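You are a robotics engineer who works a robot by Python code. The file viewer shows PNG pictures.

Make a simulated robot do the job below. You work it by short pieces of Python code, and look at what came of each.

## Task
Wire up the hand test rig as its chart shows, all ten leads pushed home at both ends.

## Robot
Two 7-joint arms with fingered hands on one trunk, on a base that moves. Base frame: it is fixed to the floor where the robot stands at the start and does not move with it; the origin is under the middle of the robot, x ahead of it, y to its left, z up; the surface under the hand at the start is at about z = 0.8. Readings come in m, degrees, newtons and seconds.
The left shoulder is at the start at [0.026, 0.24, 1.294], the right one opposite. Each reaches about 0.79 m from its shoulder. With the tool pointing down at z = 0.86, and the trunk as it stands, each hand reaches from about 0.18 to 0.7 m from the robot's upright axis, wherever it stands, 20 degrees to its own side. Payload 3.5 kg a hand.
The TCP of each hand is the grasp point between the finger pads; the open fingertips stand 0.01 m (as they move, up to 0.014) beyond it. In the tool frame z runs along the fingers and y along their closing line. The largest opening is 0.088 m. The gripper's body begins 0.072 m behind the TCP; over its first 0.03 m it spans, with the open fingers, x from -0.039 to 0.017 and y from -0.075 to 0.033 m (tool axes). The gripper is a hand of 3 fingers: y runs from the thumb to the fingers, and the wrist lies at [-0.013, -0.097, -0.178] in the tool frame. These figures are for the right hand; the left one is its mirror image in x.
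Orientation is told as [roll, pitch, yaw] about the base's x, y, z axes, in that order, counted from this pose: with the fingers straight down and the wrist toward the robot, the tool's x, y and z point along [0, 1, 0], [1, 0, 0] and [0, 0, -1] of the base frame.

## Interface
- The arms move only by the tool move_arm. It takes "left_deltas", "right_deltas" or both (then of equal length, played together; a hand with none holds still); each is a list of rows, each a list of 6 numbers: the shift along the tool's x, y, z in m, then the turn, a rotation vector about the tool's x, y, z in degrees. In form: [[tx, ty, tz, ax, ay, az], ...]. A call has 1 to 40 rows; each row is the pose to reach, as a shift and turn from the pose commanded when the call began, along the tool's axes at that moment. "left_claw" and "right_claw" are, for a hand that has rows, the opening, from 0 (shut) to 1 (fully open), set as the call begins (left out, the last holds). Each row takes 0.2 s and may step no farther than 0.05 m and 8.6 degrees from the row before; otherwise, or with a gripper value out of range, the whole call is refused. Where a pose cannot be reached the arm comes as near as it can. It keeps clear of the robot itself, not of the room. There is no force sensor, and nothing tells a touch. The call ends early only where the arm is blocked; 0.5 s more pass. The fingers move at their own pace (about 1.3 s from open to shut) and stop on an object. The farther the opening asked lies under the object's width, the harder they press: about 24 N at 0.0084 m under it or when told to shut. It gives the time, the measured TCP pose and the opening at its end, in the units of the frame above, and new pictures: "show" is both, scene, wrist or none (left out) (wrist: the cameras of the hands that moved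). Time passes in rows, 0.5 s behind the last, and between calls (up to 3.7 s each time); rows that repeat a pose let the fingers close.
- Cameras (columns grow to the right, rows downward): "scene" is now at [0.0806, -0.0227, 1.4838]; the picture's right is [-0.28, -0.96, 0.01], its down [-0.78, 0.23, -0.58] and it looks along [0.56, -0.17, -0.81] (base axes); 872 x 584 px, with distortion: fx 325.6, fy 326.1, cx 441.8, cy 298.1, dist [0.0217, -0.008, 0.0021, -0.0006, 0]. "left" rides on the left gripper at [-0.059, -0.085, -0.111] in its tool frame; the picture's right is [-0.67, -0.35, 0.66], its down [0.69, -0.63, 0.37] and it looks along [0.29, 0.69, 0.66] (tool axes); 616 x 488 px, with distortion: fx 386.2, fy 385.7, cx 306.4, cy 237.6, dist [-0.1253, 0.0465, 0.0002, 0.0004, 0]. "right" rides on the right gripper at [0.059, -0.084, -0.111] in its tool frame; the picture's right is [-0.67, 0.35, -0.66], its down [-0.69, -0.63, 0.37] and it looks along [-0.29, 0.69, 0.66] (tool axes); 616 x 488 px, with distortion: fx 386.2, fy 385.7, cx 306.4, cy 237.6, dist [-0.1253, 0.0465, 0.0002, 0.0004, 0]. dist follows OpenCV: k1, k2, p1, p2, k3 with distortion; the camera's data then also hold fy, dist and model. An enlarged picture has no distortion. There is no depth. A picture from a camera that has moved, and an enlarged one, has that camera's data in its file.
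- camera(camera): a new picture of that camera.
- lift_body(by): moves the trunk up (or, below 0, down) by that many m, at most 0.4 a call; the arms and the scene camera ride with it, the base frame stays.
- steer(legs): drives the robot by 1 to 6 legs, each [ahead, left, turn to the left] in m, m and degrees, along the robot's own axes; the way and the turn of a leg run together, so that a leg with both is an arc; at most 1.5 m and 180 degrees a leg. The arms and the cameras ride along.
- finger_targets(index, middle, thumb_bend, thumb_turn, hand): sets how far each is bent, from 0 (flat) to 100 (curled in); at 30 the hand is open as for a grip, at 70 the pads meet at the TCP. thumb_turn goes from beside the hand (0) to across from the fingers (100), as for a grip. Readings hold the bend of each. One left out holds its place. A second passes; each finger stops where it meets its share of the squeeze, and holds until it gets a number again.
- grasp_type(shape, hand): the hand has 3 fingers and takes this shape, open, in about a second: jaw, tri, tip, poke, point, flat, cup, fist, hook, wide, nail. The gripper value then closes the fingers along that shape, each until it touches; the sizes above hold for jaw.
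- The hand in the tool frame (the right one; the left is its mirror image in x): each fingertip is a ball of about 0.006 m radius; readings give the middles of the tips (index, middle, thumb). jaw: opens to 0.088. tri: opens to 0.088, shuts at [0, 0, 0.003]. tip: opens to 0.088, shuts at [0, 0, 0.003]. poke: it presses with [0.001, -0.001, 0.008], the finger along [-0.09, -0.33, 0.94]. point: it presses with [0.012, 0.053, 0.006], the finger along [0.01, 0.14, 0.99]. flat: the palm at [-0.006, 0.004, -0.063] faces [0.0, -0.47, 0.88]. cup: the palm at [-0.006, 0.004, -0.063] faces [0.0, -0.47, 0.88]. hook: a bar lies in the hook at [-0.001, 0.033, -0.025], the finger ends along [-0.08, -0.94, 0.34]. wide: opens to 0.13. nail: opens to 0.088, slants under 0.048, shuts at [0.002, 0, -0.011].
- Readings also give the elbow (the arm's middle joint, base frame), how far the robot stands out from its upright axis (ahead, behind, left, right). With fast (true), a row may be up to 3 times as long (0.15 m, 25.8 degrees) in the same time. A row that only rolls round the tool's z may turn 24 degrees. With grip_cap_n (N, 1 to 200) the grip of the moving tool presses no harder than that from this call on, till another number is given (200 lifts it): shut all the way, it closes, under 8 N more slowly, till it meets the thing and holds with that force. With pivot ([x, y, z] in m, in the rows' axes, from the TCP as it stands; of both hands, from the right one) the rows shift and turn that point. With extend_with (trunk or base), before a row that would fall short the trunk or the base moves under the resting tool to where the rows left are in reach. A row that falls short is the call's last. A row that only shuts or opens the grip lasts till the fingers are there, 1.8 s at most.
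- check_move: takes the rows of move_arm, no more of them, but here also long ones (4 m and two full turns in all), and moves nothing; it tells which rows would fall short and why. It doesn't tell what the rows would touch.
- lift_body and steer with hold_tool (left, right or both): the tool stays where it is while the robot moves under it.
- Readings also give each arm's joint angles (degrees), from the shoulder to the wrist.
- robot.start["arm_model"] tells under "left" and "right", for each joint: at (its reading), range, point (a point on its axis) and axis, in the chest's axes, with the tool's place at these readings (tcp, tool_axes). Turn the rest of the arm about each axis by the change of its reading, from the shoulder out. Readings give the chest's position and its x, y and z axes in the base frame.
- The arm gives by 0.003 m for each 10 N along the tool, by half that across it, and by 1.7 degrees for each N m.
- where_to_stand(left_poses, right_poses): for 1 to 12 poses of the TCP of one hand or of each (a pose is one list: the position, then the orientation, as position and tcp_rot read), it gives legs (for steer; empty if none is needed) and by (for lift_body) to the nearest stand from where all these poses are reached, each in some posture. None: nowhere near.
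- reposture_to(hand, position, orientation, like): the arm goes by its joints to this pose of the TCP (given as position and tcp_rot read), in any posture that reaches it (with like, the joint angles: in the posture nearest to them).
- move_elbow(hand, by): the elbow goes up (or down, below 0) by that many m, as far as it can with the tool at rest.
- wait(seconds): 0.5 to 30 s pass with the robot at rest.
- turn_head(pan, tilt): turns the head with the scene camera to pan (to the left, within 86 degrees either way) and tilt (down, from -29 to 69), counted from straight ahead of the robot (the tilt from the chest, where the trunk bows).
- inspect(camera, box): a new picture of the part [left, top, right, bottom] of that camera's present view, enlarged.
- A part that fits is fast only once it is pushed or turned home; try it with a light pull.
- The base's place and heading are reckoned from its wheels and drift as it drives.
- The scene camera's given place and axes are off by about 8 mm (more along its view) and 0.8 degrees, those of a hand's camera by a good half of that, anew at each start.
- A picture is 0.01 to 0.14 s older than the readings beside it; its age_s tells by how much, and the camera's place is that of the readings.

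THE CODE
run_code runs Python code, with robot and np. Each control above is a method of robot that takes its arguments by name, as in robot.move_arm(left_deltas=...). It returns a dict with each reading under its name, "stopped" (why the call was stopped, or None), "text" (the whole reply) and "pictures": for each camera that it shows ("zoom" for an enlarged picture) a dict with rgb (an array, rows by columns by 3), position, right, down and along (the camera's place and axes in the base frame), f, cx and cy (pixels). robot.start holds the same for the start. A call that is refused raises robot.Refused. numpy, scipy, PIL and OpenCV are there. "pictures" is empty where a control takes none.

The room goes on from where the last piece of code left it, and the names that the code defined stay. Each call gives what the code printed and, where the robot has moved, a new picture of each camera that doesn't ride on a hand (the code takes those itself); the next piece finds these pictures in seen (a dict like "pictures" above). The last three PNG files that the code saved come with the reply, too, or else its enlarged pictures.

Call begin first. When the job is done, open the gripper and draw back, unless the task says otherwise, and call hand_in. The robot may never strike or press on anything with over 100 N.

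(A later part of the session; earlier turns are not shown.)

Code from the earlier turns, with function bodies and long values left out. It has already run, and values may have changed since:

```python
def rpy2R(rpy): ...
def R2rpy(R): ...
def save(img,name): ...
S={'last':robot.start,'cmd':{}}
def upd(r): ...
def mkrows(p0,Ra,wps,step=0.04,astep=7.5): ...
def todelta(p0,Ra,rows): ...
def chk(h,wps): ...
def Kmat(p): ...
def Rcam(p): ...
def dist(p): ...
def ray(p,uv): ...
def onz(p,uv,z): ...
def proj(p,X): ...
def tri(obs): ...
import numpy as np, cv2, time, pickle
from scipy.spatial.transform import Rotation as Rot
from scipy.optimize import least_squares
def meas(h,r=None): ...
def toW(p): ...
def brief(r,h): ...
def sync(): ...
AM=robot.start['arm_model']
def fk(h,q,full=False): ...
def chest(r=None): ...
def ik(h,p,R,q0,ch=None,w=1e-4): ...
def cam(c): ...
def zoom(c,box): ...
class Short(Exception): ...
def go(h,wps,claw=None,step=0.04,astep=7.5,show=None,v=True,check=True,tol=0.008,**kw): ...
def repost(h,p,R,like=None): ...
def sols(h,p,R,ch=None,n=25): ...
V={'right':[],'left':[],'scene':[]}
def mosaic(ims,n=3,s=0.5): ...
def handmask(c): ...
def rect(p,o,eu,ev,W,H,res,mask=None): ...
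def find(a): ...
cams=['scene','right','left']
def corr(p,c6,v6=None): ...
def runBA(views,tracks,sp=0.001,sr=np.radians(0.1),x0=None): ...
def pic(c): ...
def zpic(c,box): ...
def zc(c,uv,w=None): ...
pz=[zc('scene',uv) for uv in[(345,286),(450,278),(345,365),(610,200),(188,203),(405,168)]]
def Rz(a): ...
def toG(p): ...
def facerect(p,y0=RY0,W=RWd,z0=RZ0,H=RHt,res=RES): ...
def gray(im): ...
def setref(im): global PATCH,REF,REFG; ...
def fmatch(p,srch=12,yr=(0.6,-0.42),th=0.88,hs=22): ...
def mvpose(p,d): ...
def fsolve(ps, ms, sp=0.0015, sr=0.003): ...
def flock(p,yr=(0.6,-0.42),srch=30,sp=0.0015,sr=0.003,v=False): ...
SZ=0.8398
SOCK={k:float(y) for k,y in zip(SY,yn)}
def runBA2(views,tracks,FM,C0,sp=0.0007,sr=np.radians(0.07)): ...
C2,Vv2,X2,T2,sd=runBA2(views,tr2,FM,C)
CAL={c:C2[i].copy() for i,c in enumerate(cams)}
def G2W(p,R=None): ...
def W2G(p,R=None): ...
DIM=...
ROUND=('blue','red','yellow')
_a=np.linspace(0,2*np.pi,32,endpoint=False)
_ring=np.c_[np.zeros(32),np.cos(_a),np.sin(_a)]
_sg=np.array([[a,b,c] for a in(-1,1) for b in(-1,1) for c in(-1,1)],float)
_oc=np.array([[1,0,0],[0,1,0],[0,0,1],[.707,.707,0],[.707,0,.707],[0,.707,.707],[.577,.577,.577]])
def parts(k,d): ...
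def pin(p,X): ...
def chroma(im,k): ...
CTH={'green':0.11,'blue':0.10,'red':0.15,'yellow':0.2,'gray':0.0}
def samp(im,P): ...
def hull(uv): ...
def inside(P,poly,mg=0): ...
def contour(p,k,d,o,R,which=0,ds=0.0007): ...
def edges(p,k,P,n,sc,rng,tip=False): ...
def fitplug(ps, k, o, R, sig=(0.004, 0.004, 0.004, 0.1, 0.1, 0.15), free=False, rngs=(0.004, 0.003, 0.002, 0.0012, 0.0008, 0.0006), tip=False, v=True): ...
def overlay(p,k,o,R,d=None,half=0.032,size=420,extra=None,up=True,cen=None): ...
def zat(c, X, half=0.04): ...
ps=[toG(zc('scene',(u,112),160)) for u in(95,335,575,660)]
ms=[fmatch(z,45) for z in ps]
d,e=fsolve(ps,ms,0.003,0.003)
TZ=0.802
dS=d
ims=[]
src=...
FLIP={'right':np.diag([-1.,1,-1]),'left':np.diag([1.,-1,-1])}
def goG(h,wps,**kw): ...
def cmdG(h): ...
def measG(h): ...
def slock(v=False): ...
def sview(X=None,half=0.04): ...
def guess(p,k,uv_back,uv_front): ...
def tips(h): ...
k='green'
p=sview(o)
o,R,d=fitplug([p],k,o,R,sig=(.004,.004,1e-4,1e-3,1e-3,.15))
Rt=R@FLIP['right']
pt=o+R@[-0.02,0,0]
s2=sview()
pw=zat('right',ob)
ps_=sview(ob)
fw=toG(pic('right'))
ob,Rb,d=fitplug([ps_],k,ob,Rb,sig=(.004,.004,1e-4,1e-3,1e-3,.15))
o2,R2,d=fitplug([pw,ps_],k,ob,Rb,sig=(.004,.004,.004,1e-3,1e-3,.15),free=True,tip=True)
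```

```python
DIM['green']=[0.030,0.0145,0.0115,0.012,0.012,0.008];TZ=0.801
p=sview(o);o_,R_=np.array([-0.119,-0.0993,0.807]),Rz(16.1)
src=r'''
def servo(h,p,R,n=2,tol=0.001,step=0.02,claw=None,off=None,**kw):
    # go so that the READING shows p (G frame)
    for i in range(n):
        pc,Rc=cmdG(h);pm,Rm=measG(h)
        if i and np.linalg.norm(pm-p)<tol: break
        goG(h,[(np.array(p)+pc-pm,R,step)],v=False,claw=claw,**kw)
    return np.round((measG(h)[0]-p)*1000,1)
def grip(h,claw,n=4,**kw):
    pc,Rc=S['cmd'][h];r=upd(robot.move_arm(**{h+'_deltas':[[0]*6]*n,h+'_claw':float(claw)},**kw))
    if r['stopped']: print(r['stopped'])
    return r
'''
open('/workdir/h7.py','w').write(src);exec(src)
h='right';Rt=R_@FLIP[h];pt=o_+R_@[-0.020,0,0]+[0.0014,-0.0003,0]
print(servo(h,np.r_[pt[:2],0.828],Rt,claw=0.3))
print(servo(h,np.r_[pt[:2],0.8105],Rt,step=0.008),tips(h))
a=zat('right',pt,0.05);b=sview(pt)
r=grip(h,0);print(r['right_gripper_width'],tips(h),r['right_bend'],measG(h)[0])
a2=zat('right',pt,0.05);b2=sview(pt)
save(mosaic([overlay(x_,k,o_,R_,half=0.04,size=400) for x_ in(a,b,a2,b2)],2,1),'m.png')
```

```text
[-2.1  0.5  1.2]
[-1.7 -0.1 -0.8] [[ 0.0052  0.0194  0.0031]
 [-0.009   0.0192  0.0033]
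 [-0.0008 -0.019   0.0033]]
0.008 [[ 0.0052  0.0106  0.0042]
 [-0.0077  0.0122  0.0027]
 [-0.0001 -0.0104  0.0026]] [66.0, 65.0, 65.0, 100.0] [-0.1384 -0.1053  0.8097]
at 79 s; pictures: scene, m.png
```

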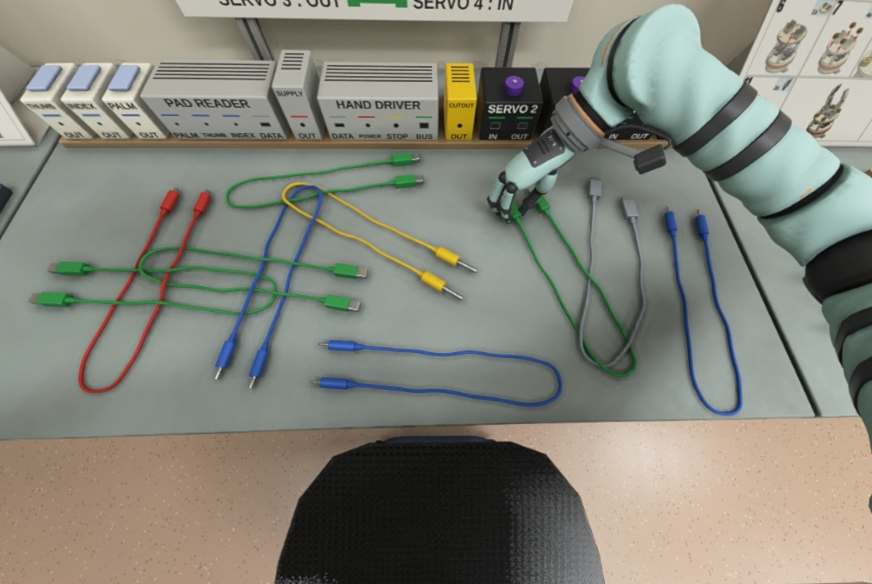

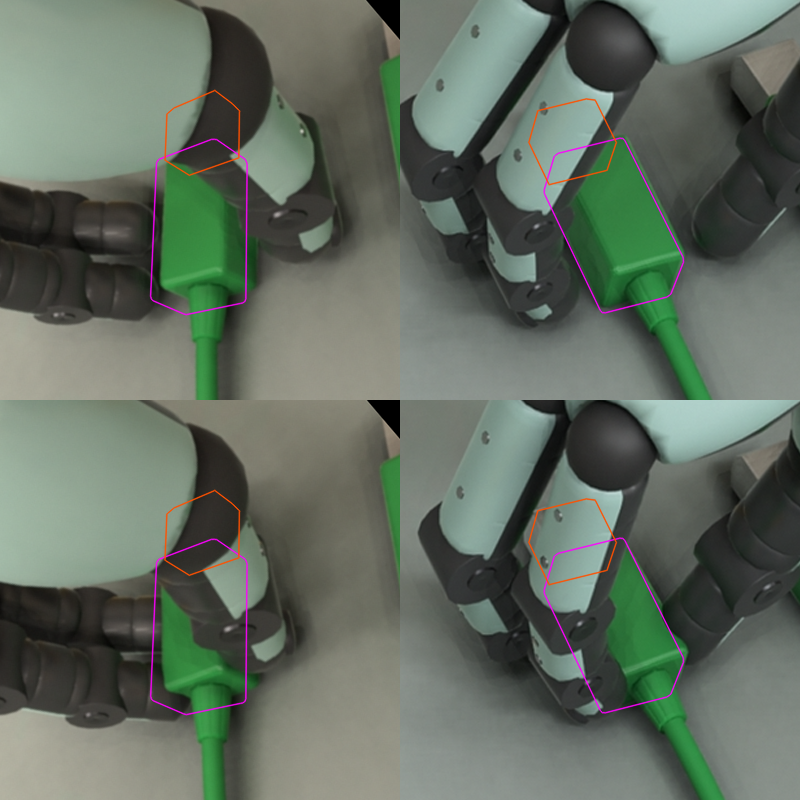

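```python
pc,Rc=cmdG(h)
goG(h,[(pc+[0,0,0.03],Rc,0.008)]);print(tips(h))
Rins=np.eye(3)@FLIP[h]
goG(h,[(np.array([-0.06,SOCK['S2I'],SZ+0.003]),Rins,0.02)]);print(tips(h))
src=r'''
CAMT={'left':(np.array([-0.059,-0.085,-0.111]),np.array([[-0.67,-0.35,0.66],[0.69,-0.63,0.37],[0.29,0.69,0.66]]).T),'right':(np.array([0.059,-0.084,-0.111]),np.array([[-0.67,0.35,-0.66],[-0.69,-0.63,0.37],[-0.29,0.69,0.66]]).T)}
def obs_uv(h,p,R,X):
    c,Rc=CAMT[h];Xc=Rc.T@(R.T@(np.array(X)-p)-c);return np.round(Xc[:2]/Xc[2]*386+[306,238]),np.round(p+R@c-X,3)
'''
open('/workdir/h8.py','w').write(src);exec(src)
Xs=np.array([-0.02,SOCK['S2I'],SZ])
for p,o in[([-0.07,0.06,0.87],[0,0,-70]),([-0.07,0.08,0.86],[-15,0,-70]),([-0.07,0.08,0.86],[-15,0,-50])]:
    print(obs_uv('left',np.array(p),rpy2R(o),Xs))
    q,e=ik('left',*G2W(p,rpy2R(o)),np.array(S['last']['left_joint angles']));cp,cR=chest();print(np.round(q),e,cp+cR@fk('left',q,True)[2][3])
print(S['last']['left_joint angles'],measG('left')[0])
```

```text
t=80 right p=[ 0.5916 -0.1064  0.8424] rpy=[  0.2   0.1 106.9] w=0.008 J=[73.5, 51.3, -41.9, 95.5, 134.7, -99.7, -21.9] stop=None elb [ 0.44 -0.4   0.95] err mm [ 0.3 -0.5  0.5]
[[ 0.0052  0.0106  0.0042]
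 [-0.0096  0.0115  0.0025]
 [-0.0001 -0.0104  0.0026]]
t=82 right p=[ 0.6673 -0.0858  0.8428] rpy=[ 0.2 -0.1 91.2] w=0.008 J=[79.0, 44.5, -43.0, 80.0, 125.3, -93.9, -18.0] stop=None elb [ 0.46 -0.36  0.96] err mm [-1.1 -0.5 -0.8]
[[ 0.0052  0.0106  0.0042]
 [-0.0096  0.0115  0.0025]
 [-0.0001 -0.0104  0.0026]]
(array([267., 154.]), array([-0.135,  0.205,  0.141]))
[  67.   20.  -10.   93.  100. -125.   21.] 7.304635371286838e-05 [0.4455 0.2756 0.8676]
(array([252., 135.]), array([-0.106,  0.236,  0.143]))
[  68.   21.   -6.   81.  113. -130.   25.] 9.14528488699468e-05 [0.4499 0.2817 0.876 ]
(array([326.,  93.]), array([-0.126,  0.212,  0.143]))
[  63.   24.   -8.   93.   99. -120.   39.] 7.430858691721231e-05 [0.4333 0.2995 0.857 ]
[-33.5, 82.0, 78.5, 120.0, 128.9, -95.0, 37.3] [-0.2629  0.4556  0.9987]
at 81 s; pictures: scene
```

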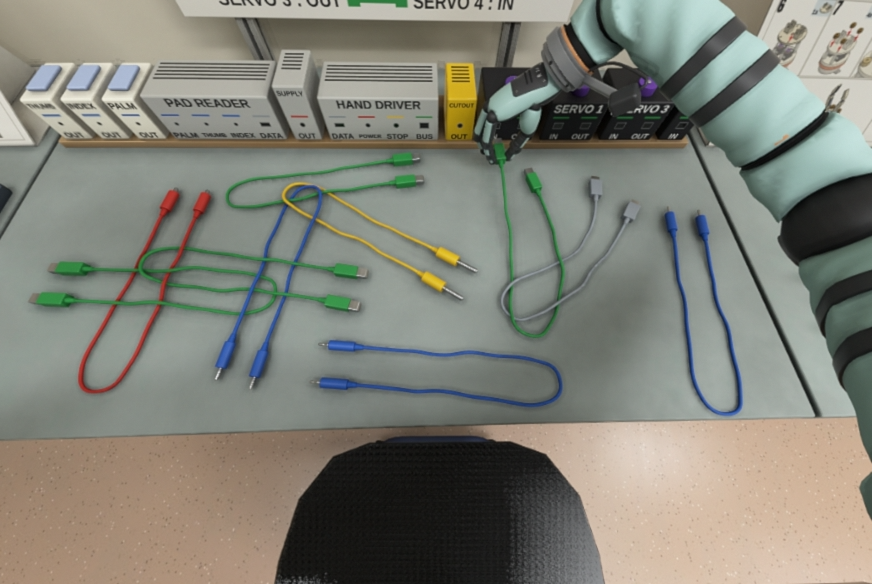

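```python
src=r'''
def ikE(h,p,R,ez=1.03,q0=None):
    # W frame; posture with the elbow near height ez, joints off their ends
    cp,cR=chest();pc=cR.T@(np.array(p)-cp);Rc=cR.T@R;rg=np.array(AM[h]['range'])
    q0=np.array([60,55,-40,85,110,-85,0.]) if q0 is None else np.clip(q0,rg[:,0]+2,rg[:,1]-2)
    def f(q):
        a,b,pts=fk(h,q,True);el=cp+cR@pts[3]
        return np.r_[(a-pc)*10,Rot.from_matrix(Rc.T@b).as_rotvec(),0.1*(el[2]-ez),0.001*np.maximum(0,20-np.minimum(q-rg[:,0],rg[:,1]-q)),0.0005*max(0,q[5]+35)]
    s=least_squares(f,q0,bounds=(rg[:,0],rg[:,1]))
    return s.x,np.linalg.norm(s.fun[:6]),cp+cR@fk(h,s.x,True)[2][3]
def repostG(h,p,R,ez=1.03,q0=None):
    p,R=G2W(p,R);q,e,el=ikE(h,p,R,ez,q0)
    if e>0.01: raise Short(f'ik {np.round(q)} {e}')
    return repost(h,p,R,like=q)
'''
open('/workdir/h9.py','w').write(src);exec(src)
for p,o in[([-0.14,0.14,0.96],[0,0,-50]),([-0.07,0.06,0.87],[0,0,-60])]:
    print(ikE('left',*G2W(p,rpy2R(o))))
repostG('left',[-0.14,0.14,0.97],rpy2R([0,0,-50]),1.05)
goG('left',[([-0.075,0.05,0.87],rpy2R([0,0,-60]))])
Xp=measG(h)[0]+[0.015,0,0]
slock(True)
a=zat('left',Xp,0.06);b=sview(Xp,0.05);c=zat('right',Xp,0.05)
save(mosaic([a['rgb'],cv2.resize(b['rgb'],(616,412)),c['rgb'],pic('right')['rgb']],2,0.9),'m.png')
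```

```text
(array([ 80.0145,  68.5419, -35.7657, 118.4721, 113.6555, -91.0689,  45.3274]), np.float64(7.422718084445364e-11), array([0.4061, 0.4553, 1.03  ]))
(array([ 91.249 ,  55.3124, -63.6018,  98.2392, 104.4092, -66.8345,  22.1317]), np.float64(6.621929522894011e-12), array([0.4589, 0.3888, 1.03  ]))
t=85 left p=[0.5856 0.1392 0.9719] rpy=[ -0.1   0.1 -49.4] w=0.0877 J=[85.1, 72.0, -40.0, 118.5, 116.3, -87.9, 44.2] stop=None elb [0.4  0.46 1.06] err mm [0.9 0.4 1.1]
t=86 left p=[0.651  0.0517 0.8675] rpy=[ -0.3   0.1 -58.9] w=0.0877 J=[81.1, 48.7, -47.4, 99.7, 100.3, -81.6, 27.8] stop=None elb [0.46 0.37 0.98] err mm [-0.2  1.8 -3.3]
slock [142, 203] [-1.3  0.6  1.  -0.   2.2 -0.6] 0.03
at 86 s; pictures: scene, m.png
```

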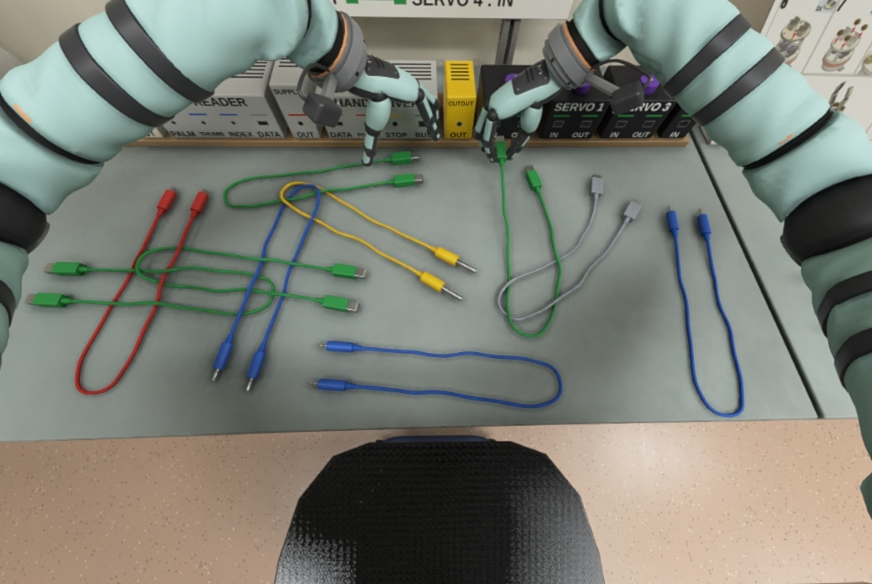

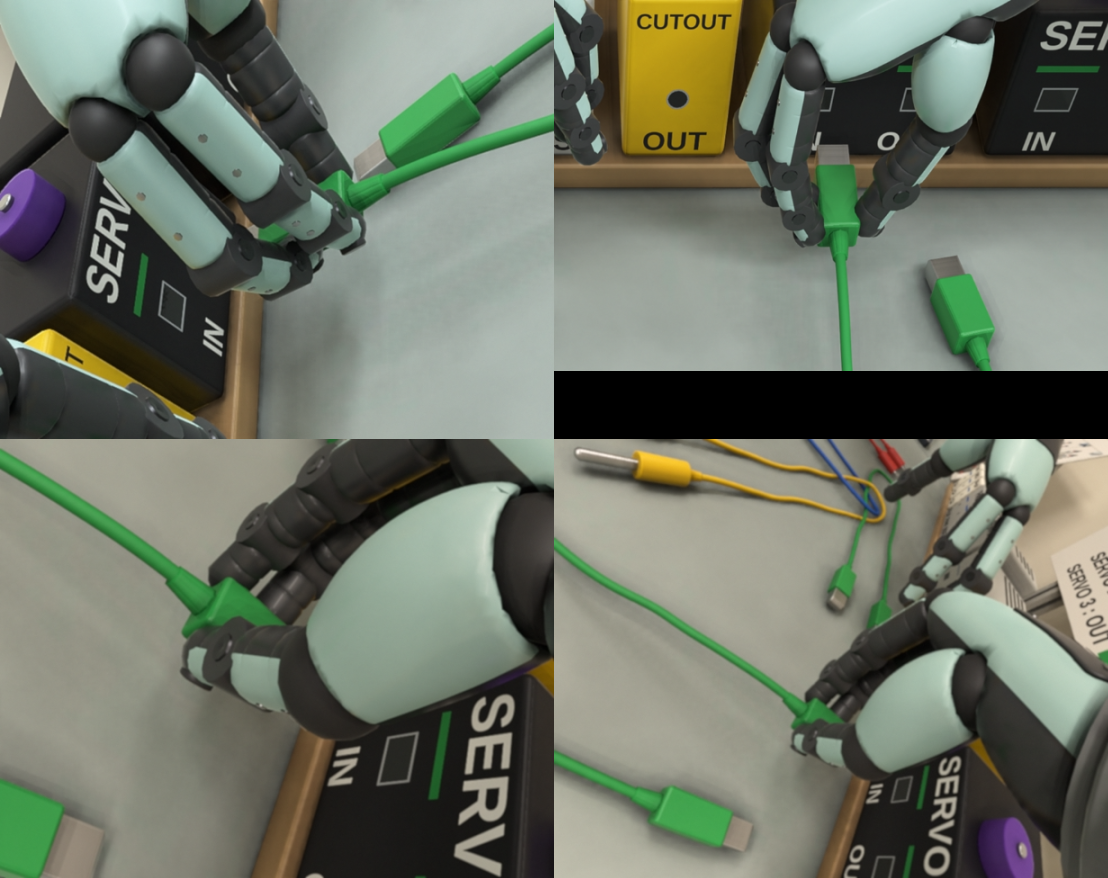

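```python
src=r'''
REL={k:[0.0038,0.0026,0.010] for k in DIM}
_parts0=parts if '_parts0' not in globals() else _parts0
def parts(k,d):
    b,r,t=_parts0(k,d[:6]);a=d[6:] if len(d)>6 else REL[k];ex=np.array([1.,0,0])
    return b,np.vstack([_ring*a[0]-ex*d[0],_ring*a[1]-ex*(d[0]+a[2])]),t
def contour(p,k,d,o,R,which=0,ds=0.0007):
    ps=parts(k,d);uv=[pin(p,a@R.T+o) for a in ps];hs=[hull(u) for u in uv];sc=p['f']/np.linalg.norm(o-p['position'])
    h=hs[which];U=uv[which][h];cen=U.mean(0);seg=np.roll(U,-1,0)-U;ln=np.linalg.norm(seg,axis=1);cum=np.r_[0,np.cumsum(ln)]
    s=np.arange(0,cum[-1],ds*sc);i=np.clip(np.searchsorted(cum,s,'right')-1,0,len(h)-1);a=(s-cum[i])/np.maximum(ln[i],1e-9)
    P=U[i]+seg[i]*a[:,None];n=np.c_[seg[i,1],-seg[i,0]]/np.maximum(ln[i,None],1e-9);n*=np.sign(((P-cen)*n).sum(1))[:,None]
    front=(R.T@(p['position']-o))[0]>0;i0,i1=h[i],h[(i+1)%len(h)]
    if which==0:
        ok=~inside(P,uv[1][hs[1]],0.0008*sc)
        if front: ok&=~inside(P,uv[2][hs[2]],0.0005*sc)
    else: ok=~inside(P,uv[0][hs[0]],0.0008*sc)
    if which==1: ok&=(i0<32)!=(i1<32)
    H_,W_=p['rgb'].shape[:2];ok&=(P[:,0]>8)&(P[:,0]<W_-8)&(P[:,1]>8)&(P[:,1]<H_-8)
    return i0[ok],i1[ok],a[ok],P[ok],n[ok],sc
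def fingerish(p,E,n,sc):
    im=[v for kk,v in p.items() if kk.startswith('ch') and isinstance(v,tuple)][0][2]
    c=samp(im,(E+n*0.0007*sc)[None])[0];lum=c.mean(1)
    teal=(c[:,1]-c[:,0]>22)&(c[:,2]-c[:,0]>12)
    return (lum<p.get('dark',85))|teal
def fitplug(ps,k,o,R,sig=(.004,.004,.004,.1,.1,.15),free=False,rngs=(.004,.003,.002,.0012,.0008,.0006),tip=False,v=True,held=False,vs=1e-6):
    # sig: prior in the plug's own axes (m, rad); vs: per view lateral slack (m)
    d0=np.r_[DIM[k][:6],REL[k]];nv=len(ps);x=np.zeros(15+2*nv);sg=np.r_[sig,[0.003 if free else 1e-6]*3,[0.003 if free and tip else 1e-6]*3,[0.002 if free else 1e-6]*2,1e-6,[vs]*(2*nv)]
    if k in ROUND: sg[3]=1e-4
    act=sg>2e-6
    def st(x):
        d=d0+x[6:15]
        if k in ROUND: d[2]=d[1];d[5]=d[4]
        return o+R@x[:3],R@Rot.from_rotvec(x[3:6]).as_matrix(),d
    off=lambda x,j:ps[j]['right']*x[15+2*j]+ps[j]['down']*x[16+2*j]
    def full(y): z=np.zeros(len(sg));z[act]=y*sg[act];return z
    for rg in rngs:
        o1,R1,d=st(x);M=[]
        for j,p in enumerate(ps):
            p['dbg']=[]
            for wh in((0,1,2) if tip and rg<0.0013 and (tip is True or p['cam'] in tip) else(0,1)):
                i0,i1,a,P,n,sc=contour(p,k,d,o1+off(x,j),R1,wh)
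                if len(P)==0: continue
                E,g=edges(p,k,P,n,sc,rg,wh==2)
                if held and wh!=2: g&=~fingerish(p,E,n,sc)
                M.append((j,wh,i0[g],i1[g],a[g,None],E[g],n[g],sc));p['dbg'].append(E[g])
        s0=max(0.00012,rg/6)
        def f(y):
            x=full(y);o1,R1,d=st(x);pp=parts(k,d) if free else pp0;out=[]
            for j,wh,i0,i1,a,E,n,sc in M:
                if len(E)==0: continue
                e=((pin(ps[j],(pp[wh][i0]*(1-a)+pp[wh][i1]*a)@R1.T+o1+off(x,j))-E)*n).sum(1)/sc/s0
                out.append(np.sign(e)*np.sqrt(np.log1p(e*e))*0.5)
            return np.r_[np.concatenate(out) if out else [],y]
        pp0=parts(k,d);s=least_squares(f,x[act]/sg[act],max_nfev=40);x=full(s.x)
    o1,R1,d=st(x);cov=np.zeros((len(sg),)*2);cov[np.ix_(act,act)]=np.linalg.inv(s.jac.T@s.jac)*np.outer(sg[act],sg[act])
    Jt=np.zeros((3,len(sg)));Jt[:,:3]=np.eye(3);Jt[1,5]=d[3];Jt[2,4]=-d[3];sd=np.sqrt(np.diag(Jt@cov@Jt.T))
    for j,p in enumerate(ps): p['voff']=off(x,j)
    S['fitq']=dict(n=[sum(len(e) for e in p['dbg']) for p in ps],sd=sd,med=np.median(abs(s.fun[:-act.sum()])) if len(s.fun)>act.sum() else 9)
    if v: print('fit',k,'n',S['fitq']['n'],'o',np.round(o1,4),'rpy',np.round(Rot.from_matrix(R1).as_euler('xyz',degrees=True),1),'sd',np.round(sd*1000,2),'med %.2f'%S['fitq']['med'],('dims '+str(np.round(d*1000,2))) if free else '',('voff '+str(np.round(x[15:]*1000,1))) if vs>2e-6 else '')
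    return o1,R1,d
def overlay(p,k,o,R,d=None,half=0.032,size=420,extra=None,up=True,cen=None,dots=True):
    d=DIM[k] if d is None else d;o=o+p.get('voff',0);cen=o+R[:,0]*(d[3]-d[0]-0.005)/2 if cen is None else cen;c=pin(p,cen)[0];sc=p['f']/np.linalg.norm(cen-p['position']);z=size/(2*half*sc)
    A=np.eye(2)*z
    if up and p['cam']!='scene':
        e=pin(p,cen+np.array([0,0,0.002]))[0]-c;an=np.arctan2(e[1],e[0])+np.pi/2;A=z*np.array([[np.cos(an),np.sin(an)],[-np.sin(an),np.cos(an)]])
    M=np.c_[A,size/2-A@c];im=cv2.warpAffine(p['rgb'],M,(size,size),flags=cv2.INTER_CUBIC if z>0.8 else cv2.INTER_LINEAR)
    T=lambda u:u@A.T+M[:,2]
    for j,a in enumerate(parts(k,d)):
        u=T(pin(p,a@R.T+o));cv2.polylines(im,[(u[hull(u)]*16).astype(np.int32)],True,(255,0,255) if j<2 else (255,80,0),1,cv2.LINE_AA,4)
    for E in p.get('dbg',[]) if dots else []:
        for e in T(E): cv2.circle(im,(int(round(e[0])),int(round(e[1]))),1,(255,255,255),-1)
    for X in(extra or []): cv2.polylines(im,[(T(pin(p,X))*16).astype(np.int32)],True,(0,255,255),1,cv2.LINE_AA,4)
    return im
def wlock(h,X,half=0.045,v=True,yr=None):
    # wrist picture about X, locked on the face; also gives the true TCP pose
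    f=toG(pic(h));yr=yr or (X[1]+0.25,X[1]-0.25);m=fmatch(f,25,yr,th=0.85);ps=[f];z=zat(h,X,half)
    if len(m)>=4:
        Xs=np.array([a[0] for a in m]);w=np.linalg.norm(Xs-f['position'],axis=1)**-4;Xc=(Xs*w[:,None]).sum(0)/w.sum()
        ps=[zat(h,Xc,0.06)]
    ps.append(z);ms=[fmatch(a,25,yr,th=0.85) for a in ps];D=np.array([a[2] for m in ms for a in m]);d=np.zeros(6);e=9;n=0
    if len(D)>=5:
        kk=np.argmax([(np.linalg.norm(D-a,axis=1)<0.0008).sum() for a in D]);sh=np.median(D[np.linalg.norm(D-D[kk],axis=1)<0.0008],0)
        ms=[[a for a in m if np.linalg.norm(a[2]-sh)<0.0015] for m in ms];n=sum(map(len,ms))
        d0=np.r_[0,-sh,0,0,0]*0.7;d,e=fsolve([mvpose(a,d0) for a in ps],ms,0.0012,0.0015);d=d+d0
    q=mvpose(z,d);Rd=Rot.from_rotvec(d[3:]).as_matrix();pt,Rt=z['tcp'];q['tcp']=(q['position']+Rd@(pt-z['position']),Rd@Rt);q['nlock']=n;q['d']=d
    if v: print('wlock',h,n,np.round(d*1000,1),'res %.2f'%e,'tcp shift',np.round((q['tcp'][0]-pt)*1000,1))
    return q
def slockat(X,half=0.05,v=False):
    p=sview(X,half);m=fmatch(p,14,(X[1]+0.12,X[1]-0.12),th=0.85)
    if len(m)>=5:
        d,e=fsolve([p],[m],0.0005,0.001);p=mvpose(p,d)
        if v: print('slockat',len(m),np.round(d*1000,2),'%.2f'%e)
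    return p
'''
open('/workdir/h10.py','w').write(src);exec(src)
s2=sview();ob,Rb=guess(s2,k,(536,190),(531,174))
ps_=slockat(ob+[0.02,0,0],0.06,True);pw=wlock('right',ob);pl=wlock('left',ob)
ob,Rb,d=fitplug([ps_],k,ob,Rb,sig=(.004,.004,1e-4,1e-3,1e-3,.15))
o2,R2,d=fitplug([pw,ps_,pl],k,ob,Rb,sig=(.004,.004,.004,1e-2,1e-2,.15),free=True,tip=True,vs=0.0005)
save(mosaic([overlay(x_,k,o2,R2,d) for x_ in(pw,ps_,pl)],3,1),'m.png')
```

```text
slockat 44 [ 0.17  0.02 -0.05 -0.04 -0.14  0.22] 0.01
wlock right 54 [-3.1  0.9  0.3 -1.5  1.1 -2.3] res 0.05 tcp shift [-3.   0.6  0.1]
wlock left 33 [ 0.2 -1.1  0.9 -0.7  2.2  0.7] res 0.05 tcp shift [-0.1 -1.2  0.7]
fit green n [148] o [-0.0632 -0.1398  0.8068] rpy [ 0.   0.  11.6] sd [0.11 0.1  0.1 ] med 0.36  
fit green n [229, 185, 175] o [-0.063  -0.14    0.8062] rpy [-0.4  0.3 11.2] sd [0.35 0.31 0.47] med 0.14 dims [29.63 14.82 11.38 12.1  11.68  7.38  3.92  2.71 10.  ] voff [-0.1 -0.2 -0.  -0.2  0.2  0.3]
at 86 s; pictures: m.png
```

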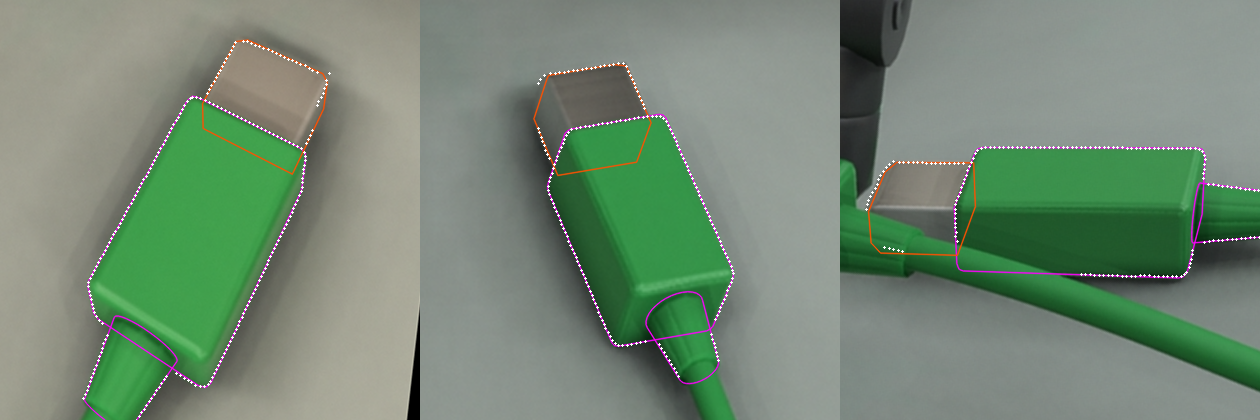

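```python
DIM['green']=[0.0297,0.0148,0.0114,0.012,0.012,0.008];REL={k_:[0.0039,0.0027,0.010] for k_ in DIM};TZ=0.8005
pw=wlock('right',Xp);pl=wlock('left',Xp);ps_=slockat(Xp,0.05,True)
pt,Rt=pw['tcp'];R0_=Rt@FLIP[h].T;o0=pt+R0_@[0.021,0,-0.003]
print(o0)
o1,R1,d=fitplug([pw,ps_],k,o0,R0_,sig=(.004,.002,.003,.1,.15,.1),held=True,tip=('scene',))
o2,R2,d=fitplug([pw,ps_,pl],k,o1,R1,sig=(.004,.002,.003,.1,.15,.1),held=True,tip=('scene',),vs=0.0003)
print('in tool',Rt.T@(o2-pt))
save(mosaic([overlay(x_,k,o2,R2,d) for x_ in(pw,ps_,pl)],3,1),'m.png')
```

```text
wlock right 86 [-3.1  0.9  0.3 -1.9  1.1 -2.4] res 0.05 tcp shift [-3.   0.6  0.1]
wlock left 67 [ 0.1 -1.2  1.  -1.1  2.6  1.3] res 0.04 tcp shift [-0.1 -1.2  0.8]
slockat 56 [ 0.26  0.05 -0.12 -0.09 -0.1   0.17] 0.01
[-0.043  -0.087   0.8387]
fit green n [38, 110] o [-0.0401 -0.0889  0.8396] rpy [-1.6 -2.5 -0.9] sd [0.13 0.08 0.15] med 0.28  
fit green n [39, 110, 31] o [-0.0401 -0.0888  0.8394] rpy [-1.6 -2.5 -0.9] sd [0.23 0.22 0.26] med 0.25  voff [-0.1 -0.   0.1 -0.2  0.1  0. ]
in tool [-0.0239 -0.0018  0.0023]
at 86 s; pictures: m.png
```

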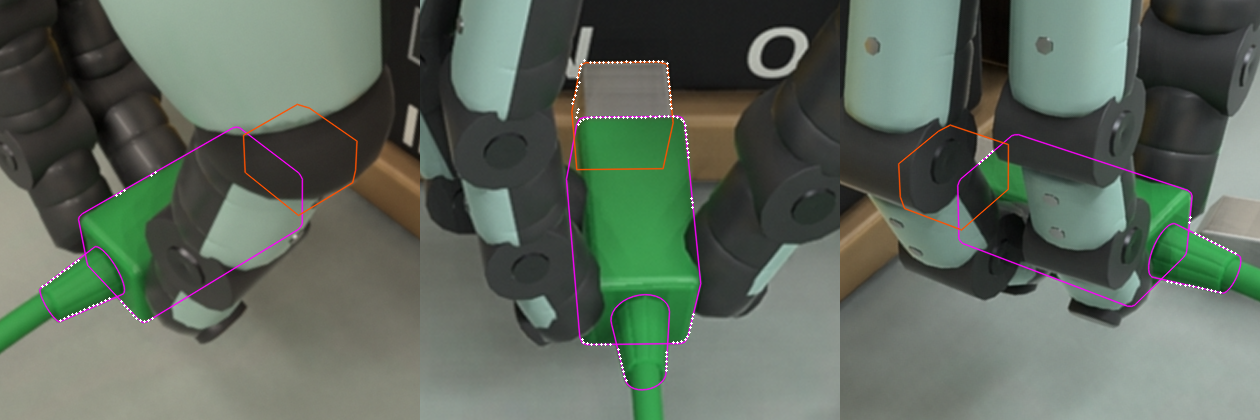

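```python
src=r'''
def sockline(s,k):
    y=SOCK[s];d=DIM[k]
    if k in ROUND: return _ring*(d[4]/2+0.0006)+[0,y,SZ]
    return np.array([[0,y+a*(d[4]/2+.0006),SZ+b*(d[5]/2+.0006)] for a,b in((1,1),(1,-1),(-1,-1),(-1,1))])
def look(h,k,first=False,obs=None,v=False,tip=('scene',),sig=None):
    # pose of the held plug; S['ih'] = its pose in the tool frame
    pm,Rm=measG(h);oi,Ri=S['ih'];X=pm+Rm@oi+Rm@Ri@[-0.012,0,0]
    slock();pw=wlock(h,X,v=v);ps=[pw,slockat(X,0.05,v)]
    if obs: ps.append(wlock(obs,X,v=v))
    pt,Rt=pw['tcp'];o,R=pt+Rt@oi,Rt@Ri
    if k in ROUND: R=noroll(R)
    o,R,d=fitplug(ps,k,o,R,sig=sig or((.004,.002,.003,.1,.15,.1) if first else(.002,.001,.001,.04,.04,.04)),rngs=(.004,.003,.002,.0012,.0008,.0006) if first else(.002,.0012,.0008,.0006),held=True,tip=tip,vs=0.0002,v=v)
    if k in ROUND: R=noroll(R)
    S['ih']=(Rt.T@(o-pt),Rt.T@R);S['plug']=(o,R);S['ps']=ps;S['tcpG']=(pt,Rt)
    return o,R
def noroll(R):
    x=R[:,0];y=np.cross([0,0,1],x);y/=np.linalg.norm(y);return np.c_[x,y,np.cross(x,y)]
def report(h,k,s,tag=''):
    o,R=S['plug'];t=o+R[:,0]*DIM[k][3];e=t-[0,SOCK[s],SZ];a=Rot.from_matrix(R).as_euler('xyz',degrees=True);q=S['fitq']
    print(tag,'tip',np.round(e*1000,2),'gap %.2f'%(-o[0]*1000),'rpy',np.round(a,1),'ih',np.round(S['ih'][0]*1000,1),'n',q['n'],'lock',S['ps'][0]['nlock'],'sd %.2f med %.2f'%(q['sd'].max()*1000,q['med']),'cmd-tcp',np.round((cmdG(h)[0]-S['tcpG'][0])*1000,1))
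    return e,a
def show(k,s=None,name='m.png',size=400,dots=True,half=0.034):
    o,R=S['plug'];save(mosaic([overlay(p,k,o,R,size=size,half=half,extra=[sockline(s,k)] if s else None,dots=dots) for p in S['ps']],3,1),name)
def moveplug(h,k,tipgoal,Rgoal=np.eye(3),gain=1.0,step=0.01,rot=True):
    o,R=S['plug'];t=o+R[:,0]*DIM[k][3];pt,Rt=S['tcpG'];pc,Rc=cmdG(h)
    dR=Rot.from_rotvec(gain*Rot.from_matrix(Rgoal@R.T).as_rotvec()).as_matrix() if rot else np.eye(3)
    pn=t+gain*(np.array(tipgoal)-t)+dR@(pt-t)
    goG(h,[(pc+pn-pt,dR@Rc,step)],v=False)
def align(h,k,s,gap=0.003,n=5,tol=0.0003,obs=None):
    goal=np.array([-gap,SOCK[s],SZ])
    for i in range(n):
        o,R=S['plug'];a=np.degrees(np.linalg.norm(Rot.from_matrix(R).as_rotvec()))
        moveplug(h,k,goal,rot=a>0.7);look(h,k,obs=obs);e,a=report(h,k,s,'al')
        if np.linalg.norm(e[1:])<tol*1.4 and abs(e[0]+gap)<0.0015 and abs(a).max()<1.2: return True
    return False
'''
open('/workdir/h11.py','w').write(src);exec(src)
S['ih']=(Rt.T@(o2-pt),Rt.T@R2);S['plug']=(o2,R2);S['tcpG']=(pt,Rt)
s='S2I'
align(h,k,s,gap=0.008,n=1,obs='left');print(align(h,k,s,n=4,obs='left'));show(k,s)
```

```text
al tip [-6.78  3.84  0.85] gap 18.77 rpy [-1.2 -0.1  1.9] ih [-22.   -0.6   2. ] n [38, 58, 24] lock 65 sd 0.21 med 0.24 cmd-tcp [ 0.9 -0.9  0.7]
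al tip [-1.64  0.13  0.54] gap 13.64 rpy [0.8 0.2 1.4] ih [-21.8  -1.    3. ] n [36, 48, 24] lock 58 sd 0.25 med 0.25 cmd-tcp [-0.7 -0.9 -0.9]
al tip [-3.77 -0.26 -0.14] gap 15.77 rpy [-0.3 -0.2 -0.9] ih [-24.4   1.8   2.8] n [39, 34, 25] lock 53 sd 0.38 med 0.21 cmd-tcp [ 2.8  1.8 -0.5]
True
at 89 s; pictures: scene, m.png
```

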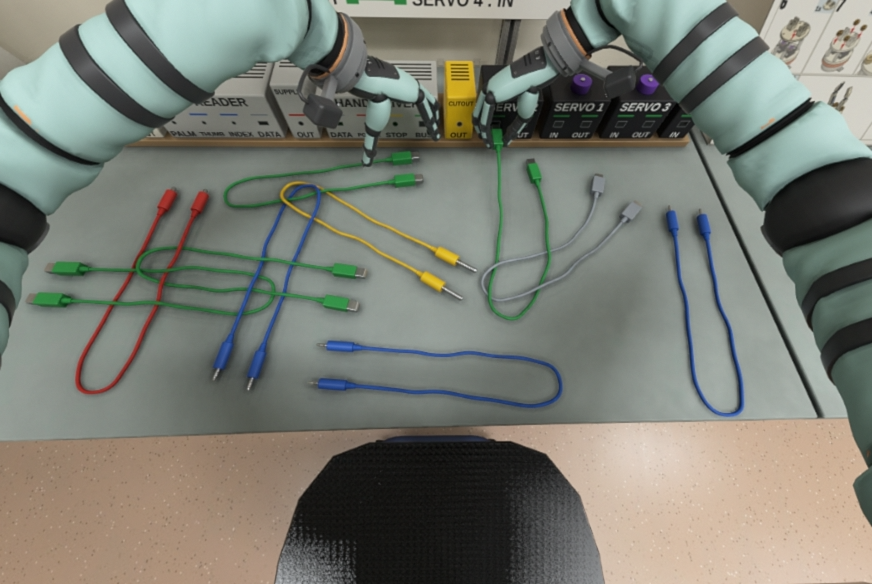

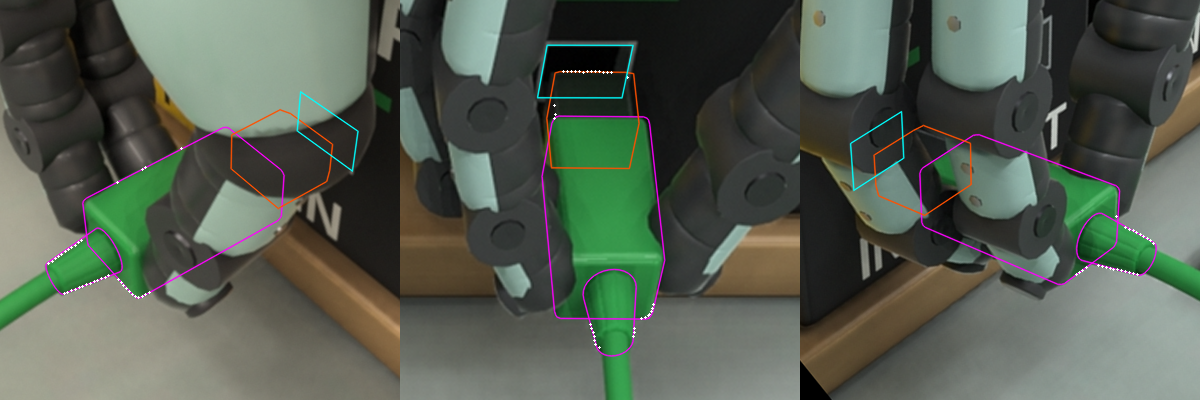

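```python
MNT={}
for c in('right','left'):
    A=[];B=[]
    for v in V[c]:
        pt,Rt=v['tcp'];A.append(Rt.T@(v['position']-pt));B.append(Rt.T@Rcam(v))
    print(c,np.mean(A,0),np.std(A,0)*1000);Rm=Rot.from_matrix(B).mean();print(np.degrees((Rm.inv()*Rot.from_matrix(B)).as_rotvec().std(0)))
    MNT[c]=(np.mean(A,0),Rm.as_matrix())
for i in range(3):
    v=cam('right');pt,Rt=v['tcp'];print(Rt.T@(v['position']-pt),v['position'],pt)
```

```text
right [ 0.0589 -0.0842 -0.1106] [0.4679 0.8552 0.927 ]
[0.0759 0.1445 0.0825]
left [-0.0589 -0.0845 -0.1114] [0.6124 0.6345 0.6552]
[0.0815 0.081  0.0637]
[ 0.0577 -0.0826 -0.1103] [ 0.6354 -0.1706  0.9529] [ 0.6909 -0.085   0.8437]
[ 0.0577 -0.0826 -0.1103] [ 0.6354 -0.1706  0.9529] [ 0.6909 -0.085   0.8437]
[ 0.0577 -0.0826 -0.1103] [ 0.6354 -0.1706  0.9529] [ 0.6909 -0.085   0.8437]
at 89 s; pictures: none, as the robot has not moved
```

```python
z=zoom('right',[400,300,500,380]);print(z['along'],v['along'],z['cx'],z['cy'],z['f'])
src=r'''
def tcp_from_cam(q):
    m,Rm=MNT[q['cam']];c=CAL[q['cam']];m2=m+Rm@c[:3];Rm2=Rm@Rot.from_rotvec(c[3:]).as_matrix()
    Rt=Rcam(q)@Rm2.T;return q['position']-Rt@m2,Rt
_wlock0=wlock if '_wlock0' not in globals() else _wlock0
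def wlock(h,X,half=0.045,v=True,yr=None):
    q=_wlock0(h,X,half,v,yr);q['tcp']=tcp_from_cam(q);return q
'''
open('/workdir/h12.py','w').write(src);exec(src)
t_=open('/workdir/h10.py').read()
t_=t_[t_.index('def fitplug'):t_.index('def overlay')].replace("if held and wh!=2: g&=~fingerish(p,E,n,sc)","if held and wh!=2: g&=~fingerish(p,E,n,sc)|((((E-P)*n).sum(1)/sc>-0.00025)&(rg<0.0013))|((n@(lambda u:u/np.linalg.norm(u))(np.diff(pin(p,[o1,o1+R1[:,0]*0.01]),axis=0)[0])>0.8)&(p['cam']=='scene'))")
open('/workdir/h13.py','w').write(t_);exec(t_)
pw=wlock(h,Xp);pt,Rt=pw['tcp'];o,R=S['plug'];S['ih']=(Rt.T@(o-pt),Rt.T@R)
look(h,k,obs='left');report(h,k,s);look(h,k);report(h,k,s);show(k,s)
```

```text
[ 0.2776  0.7128 -0.6441] [ 0.2776  0.7128 -0.6441] -533.6 -357.5 2187.8
wlock right 47 [-2.5 -0.7  0.5 -1.6  0.6 -0.8] res 0.05 tcp shift [-2.5 -0.9  0.4]
 tip [-3.56  0.46 -0.42] gap 15.56 rpy [-0.1 -0.1 -0.1] ih [-23.3   0.8   2.8] n [65, 125, 46] lock 53 sd 0.18 med 0.21 cmd-tcp [ 1.5  0.3 -0.2]
 tip [-3.64  0.43 -0.31] gap 15.64 rpy [ 0.1 -0.1 -0.1] ih [-23.2   0.8   2.6] n [62, 126] lock 51 sd 0.24 med 0.25 cmd-tcp [ 1.5  0.3 -0.2]
at 89 s; pictures: m.png
```

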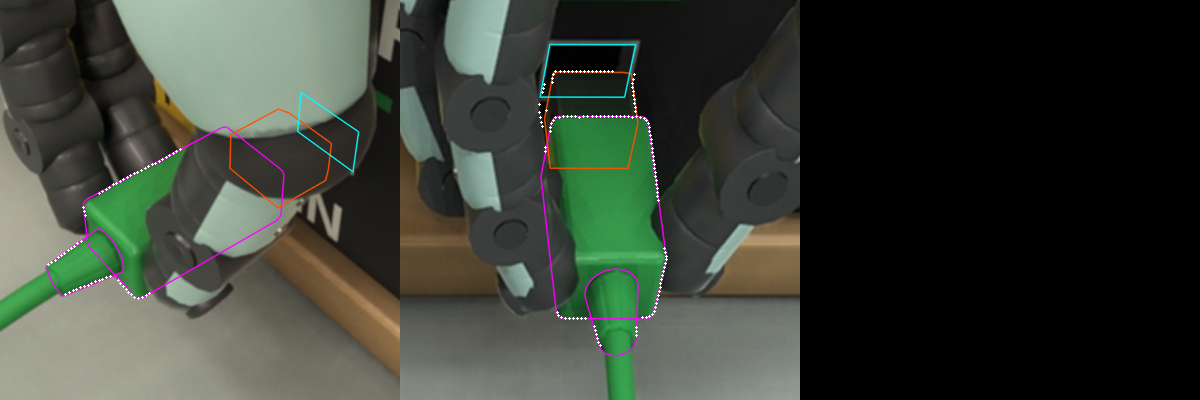

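```python
for xg in(0.003,0.008):
    moveplug(h,k,[xg,SOCK[s],SZ],rot=False,step=0.003);look(h,k,obs='left',tip=());e,a=report(h,k,s,'in')
    if e[0]<xg-0.002: break
print(tips(h));show(k,s)
```

```text
in tip [ 1.51 -0.28  0.27] gap 10.48 rpy [-0.1 -0.8 -1.8] ih [-22.5  -0.1   2.3] n [64, 94, 51] lock 52 sd 0.18 med 0.15 cmd-tcp [ 2.2 -0.5 -0. ]
in tip [ 6.09 -0.26  0.36] gap 5.91 rpy [-0.5  0.6 -0.7] ih [-21.9   0.3   2.8] n [69, 92, 50] lock 51 sd 0.18 med 0.19 cmd-tcp [ 3.5  0.3 -1.1]
[[ 0.0052  0.0104  0.0025]
 [-0.008   0.0111  0.0032]
 [ 0.0006 -0.0109  0.0017]]
at 91 s; pictures: scene, m.png
```

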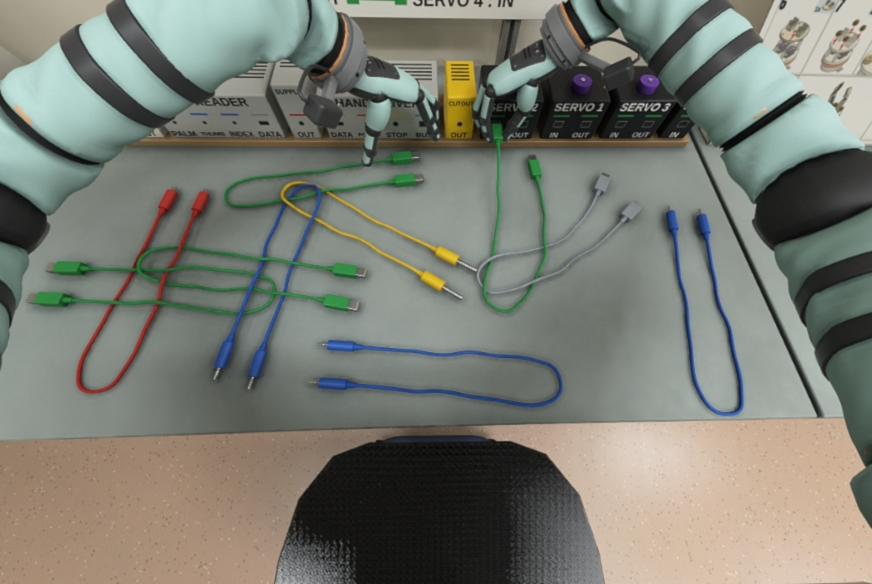

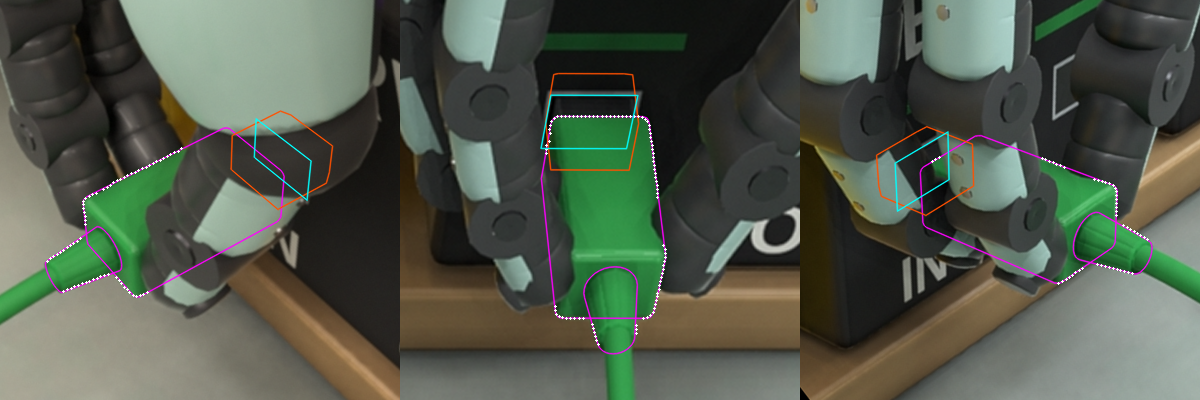

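```python
def nudge(h,d,step=0.003):
    pc,Rc=cmdG(h);return goG(h,[(pc+np.array(d),Rc,step)],v=False)
for dx in(0.004,0.003,0.002):
    nudge(h,[dx,0,0]);look(h,k,obs='left',tip=());e,a=report(h,k,s,'in');print(tips(h).ravel())
    if S['plug'][0][0]>-0.0003: break
show(k,s)
```

```text
in tip [ 7.87 -0.16  0.35] gap 4.11 rpy [-0.3  0.3 -3. ] ih [-20.8  -0.6   2.7] n [70, 96, 53] lock 47 sd 0.18 med 0.17 cmd-tcp [ 4.5 -1.1 -0.9]
[ 0.0052  0.0104  0.0025 -0.008   0.0111  0.0032  0.0019 -0.0118  0.0018]
in tip [11.68 -0.2   0.27] gap 0.31 rpy [-0.2 -0.3 -1.7] ih [-20.7  -0.2   2.5] n [70, 95, 53] lock 39 sd 0.18 med 0.18 cmd-tcp [ 3.7 -0.4 -0.5]
[ 0.0052  0.0104  0.0025 -0.008   0.0111  0.0032  0.0014 -0.0107  0.0013]
in tip [11.69 -0.23  0.44] gap 0.30 rpy [-0.5  0.1 -1.4] ih [-20.4  -0.1   2.6] n [70, 95, 55] lock 36 sd 0.18 med 0.18 cmd-tcp [ 5.4 -0.2 -0.8]
[ 0.0052  0.0104  0.0025 -0.008   0.0111  0.0032  0.002  -0.0109  0.0024]
at 93 s; pictures: scene, m.png
```

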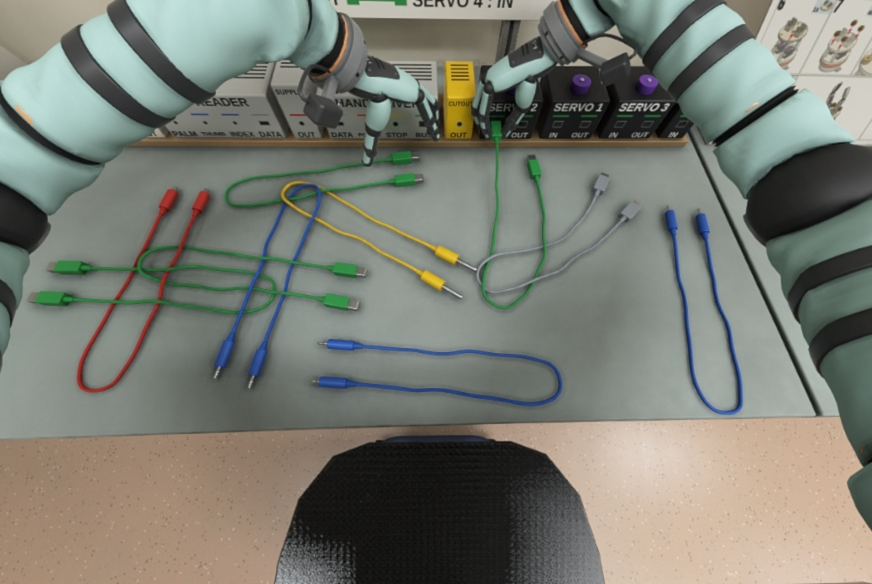

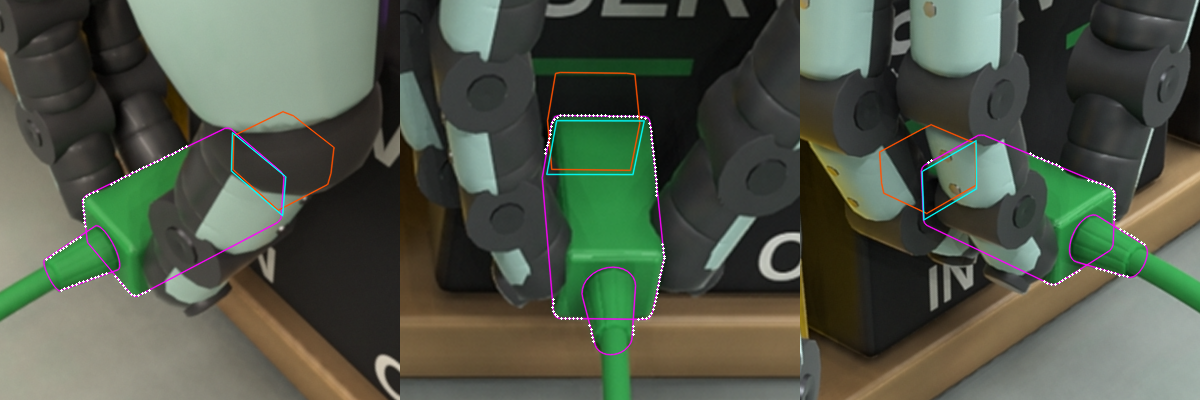

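```python
for dx in(-0.004,-0.002):
    nudge(h,[dx,0,0]);look(h,k,obs='left',tip=());e,a=report(h,k,s,'pull');print(tips(h).ravel())
```

```text
pull tip [11.74 -0.14  0.31] gap 0.26 rpy [-0.1 -0.4 -1.1] ih [-21.2   0.1   2.5] n [69, 97, 53] lock 47 sd 0.18 med 0.20 cmd-tcp [ 2.1 -0.1 -0.5]
[ 0.0052  0.0104  0.0025 -0.008   0.0111  0.0032 -0.0001 -0.0106  0.0014]
pull tip [11.85 -0.22  0.24] gap 0.15 rpy [-0.1 -0.9 -1. ] ih [-22.   -0.1   2.1] n [67, 97, 52] lock 40 sd 0.18 med 0.21 cmd-tcp [ 0.8 -0.2  0.1]
[ 0.0052  0.0104  0.0025 -0.008   0.0111  0.0032 -0.0003 -0.0112  0.0018]
at 94 s; pictures: scene, 484_zoom.png, 487_zoom.png, 489_zoom.png
```

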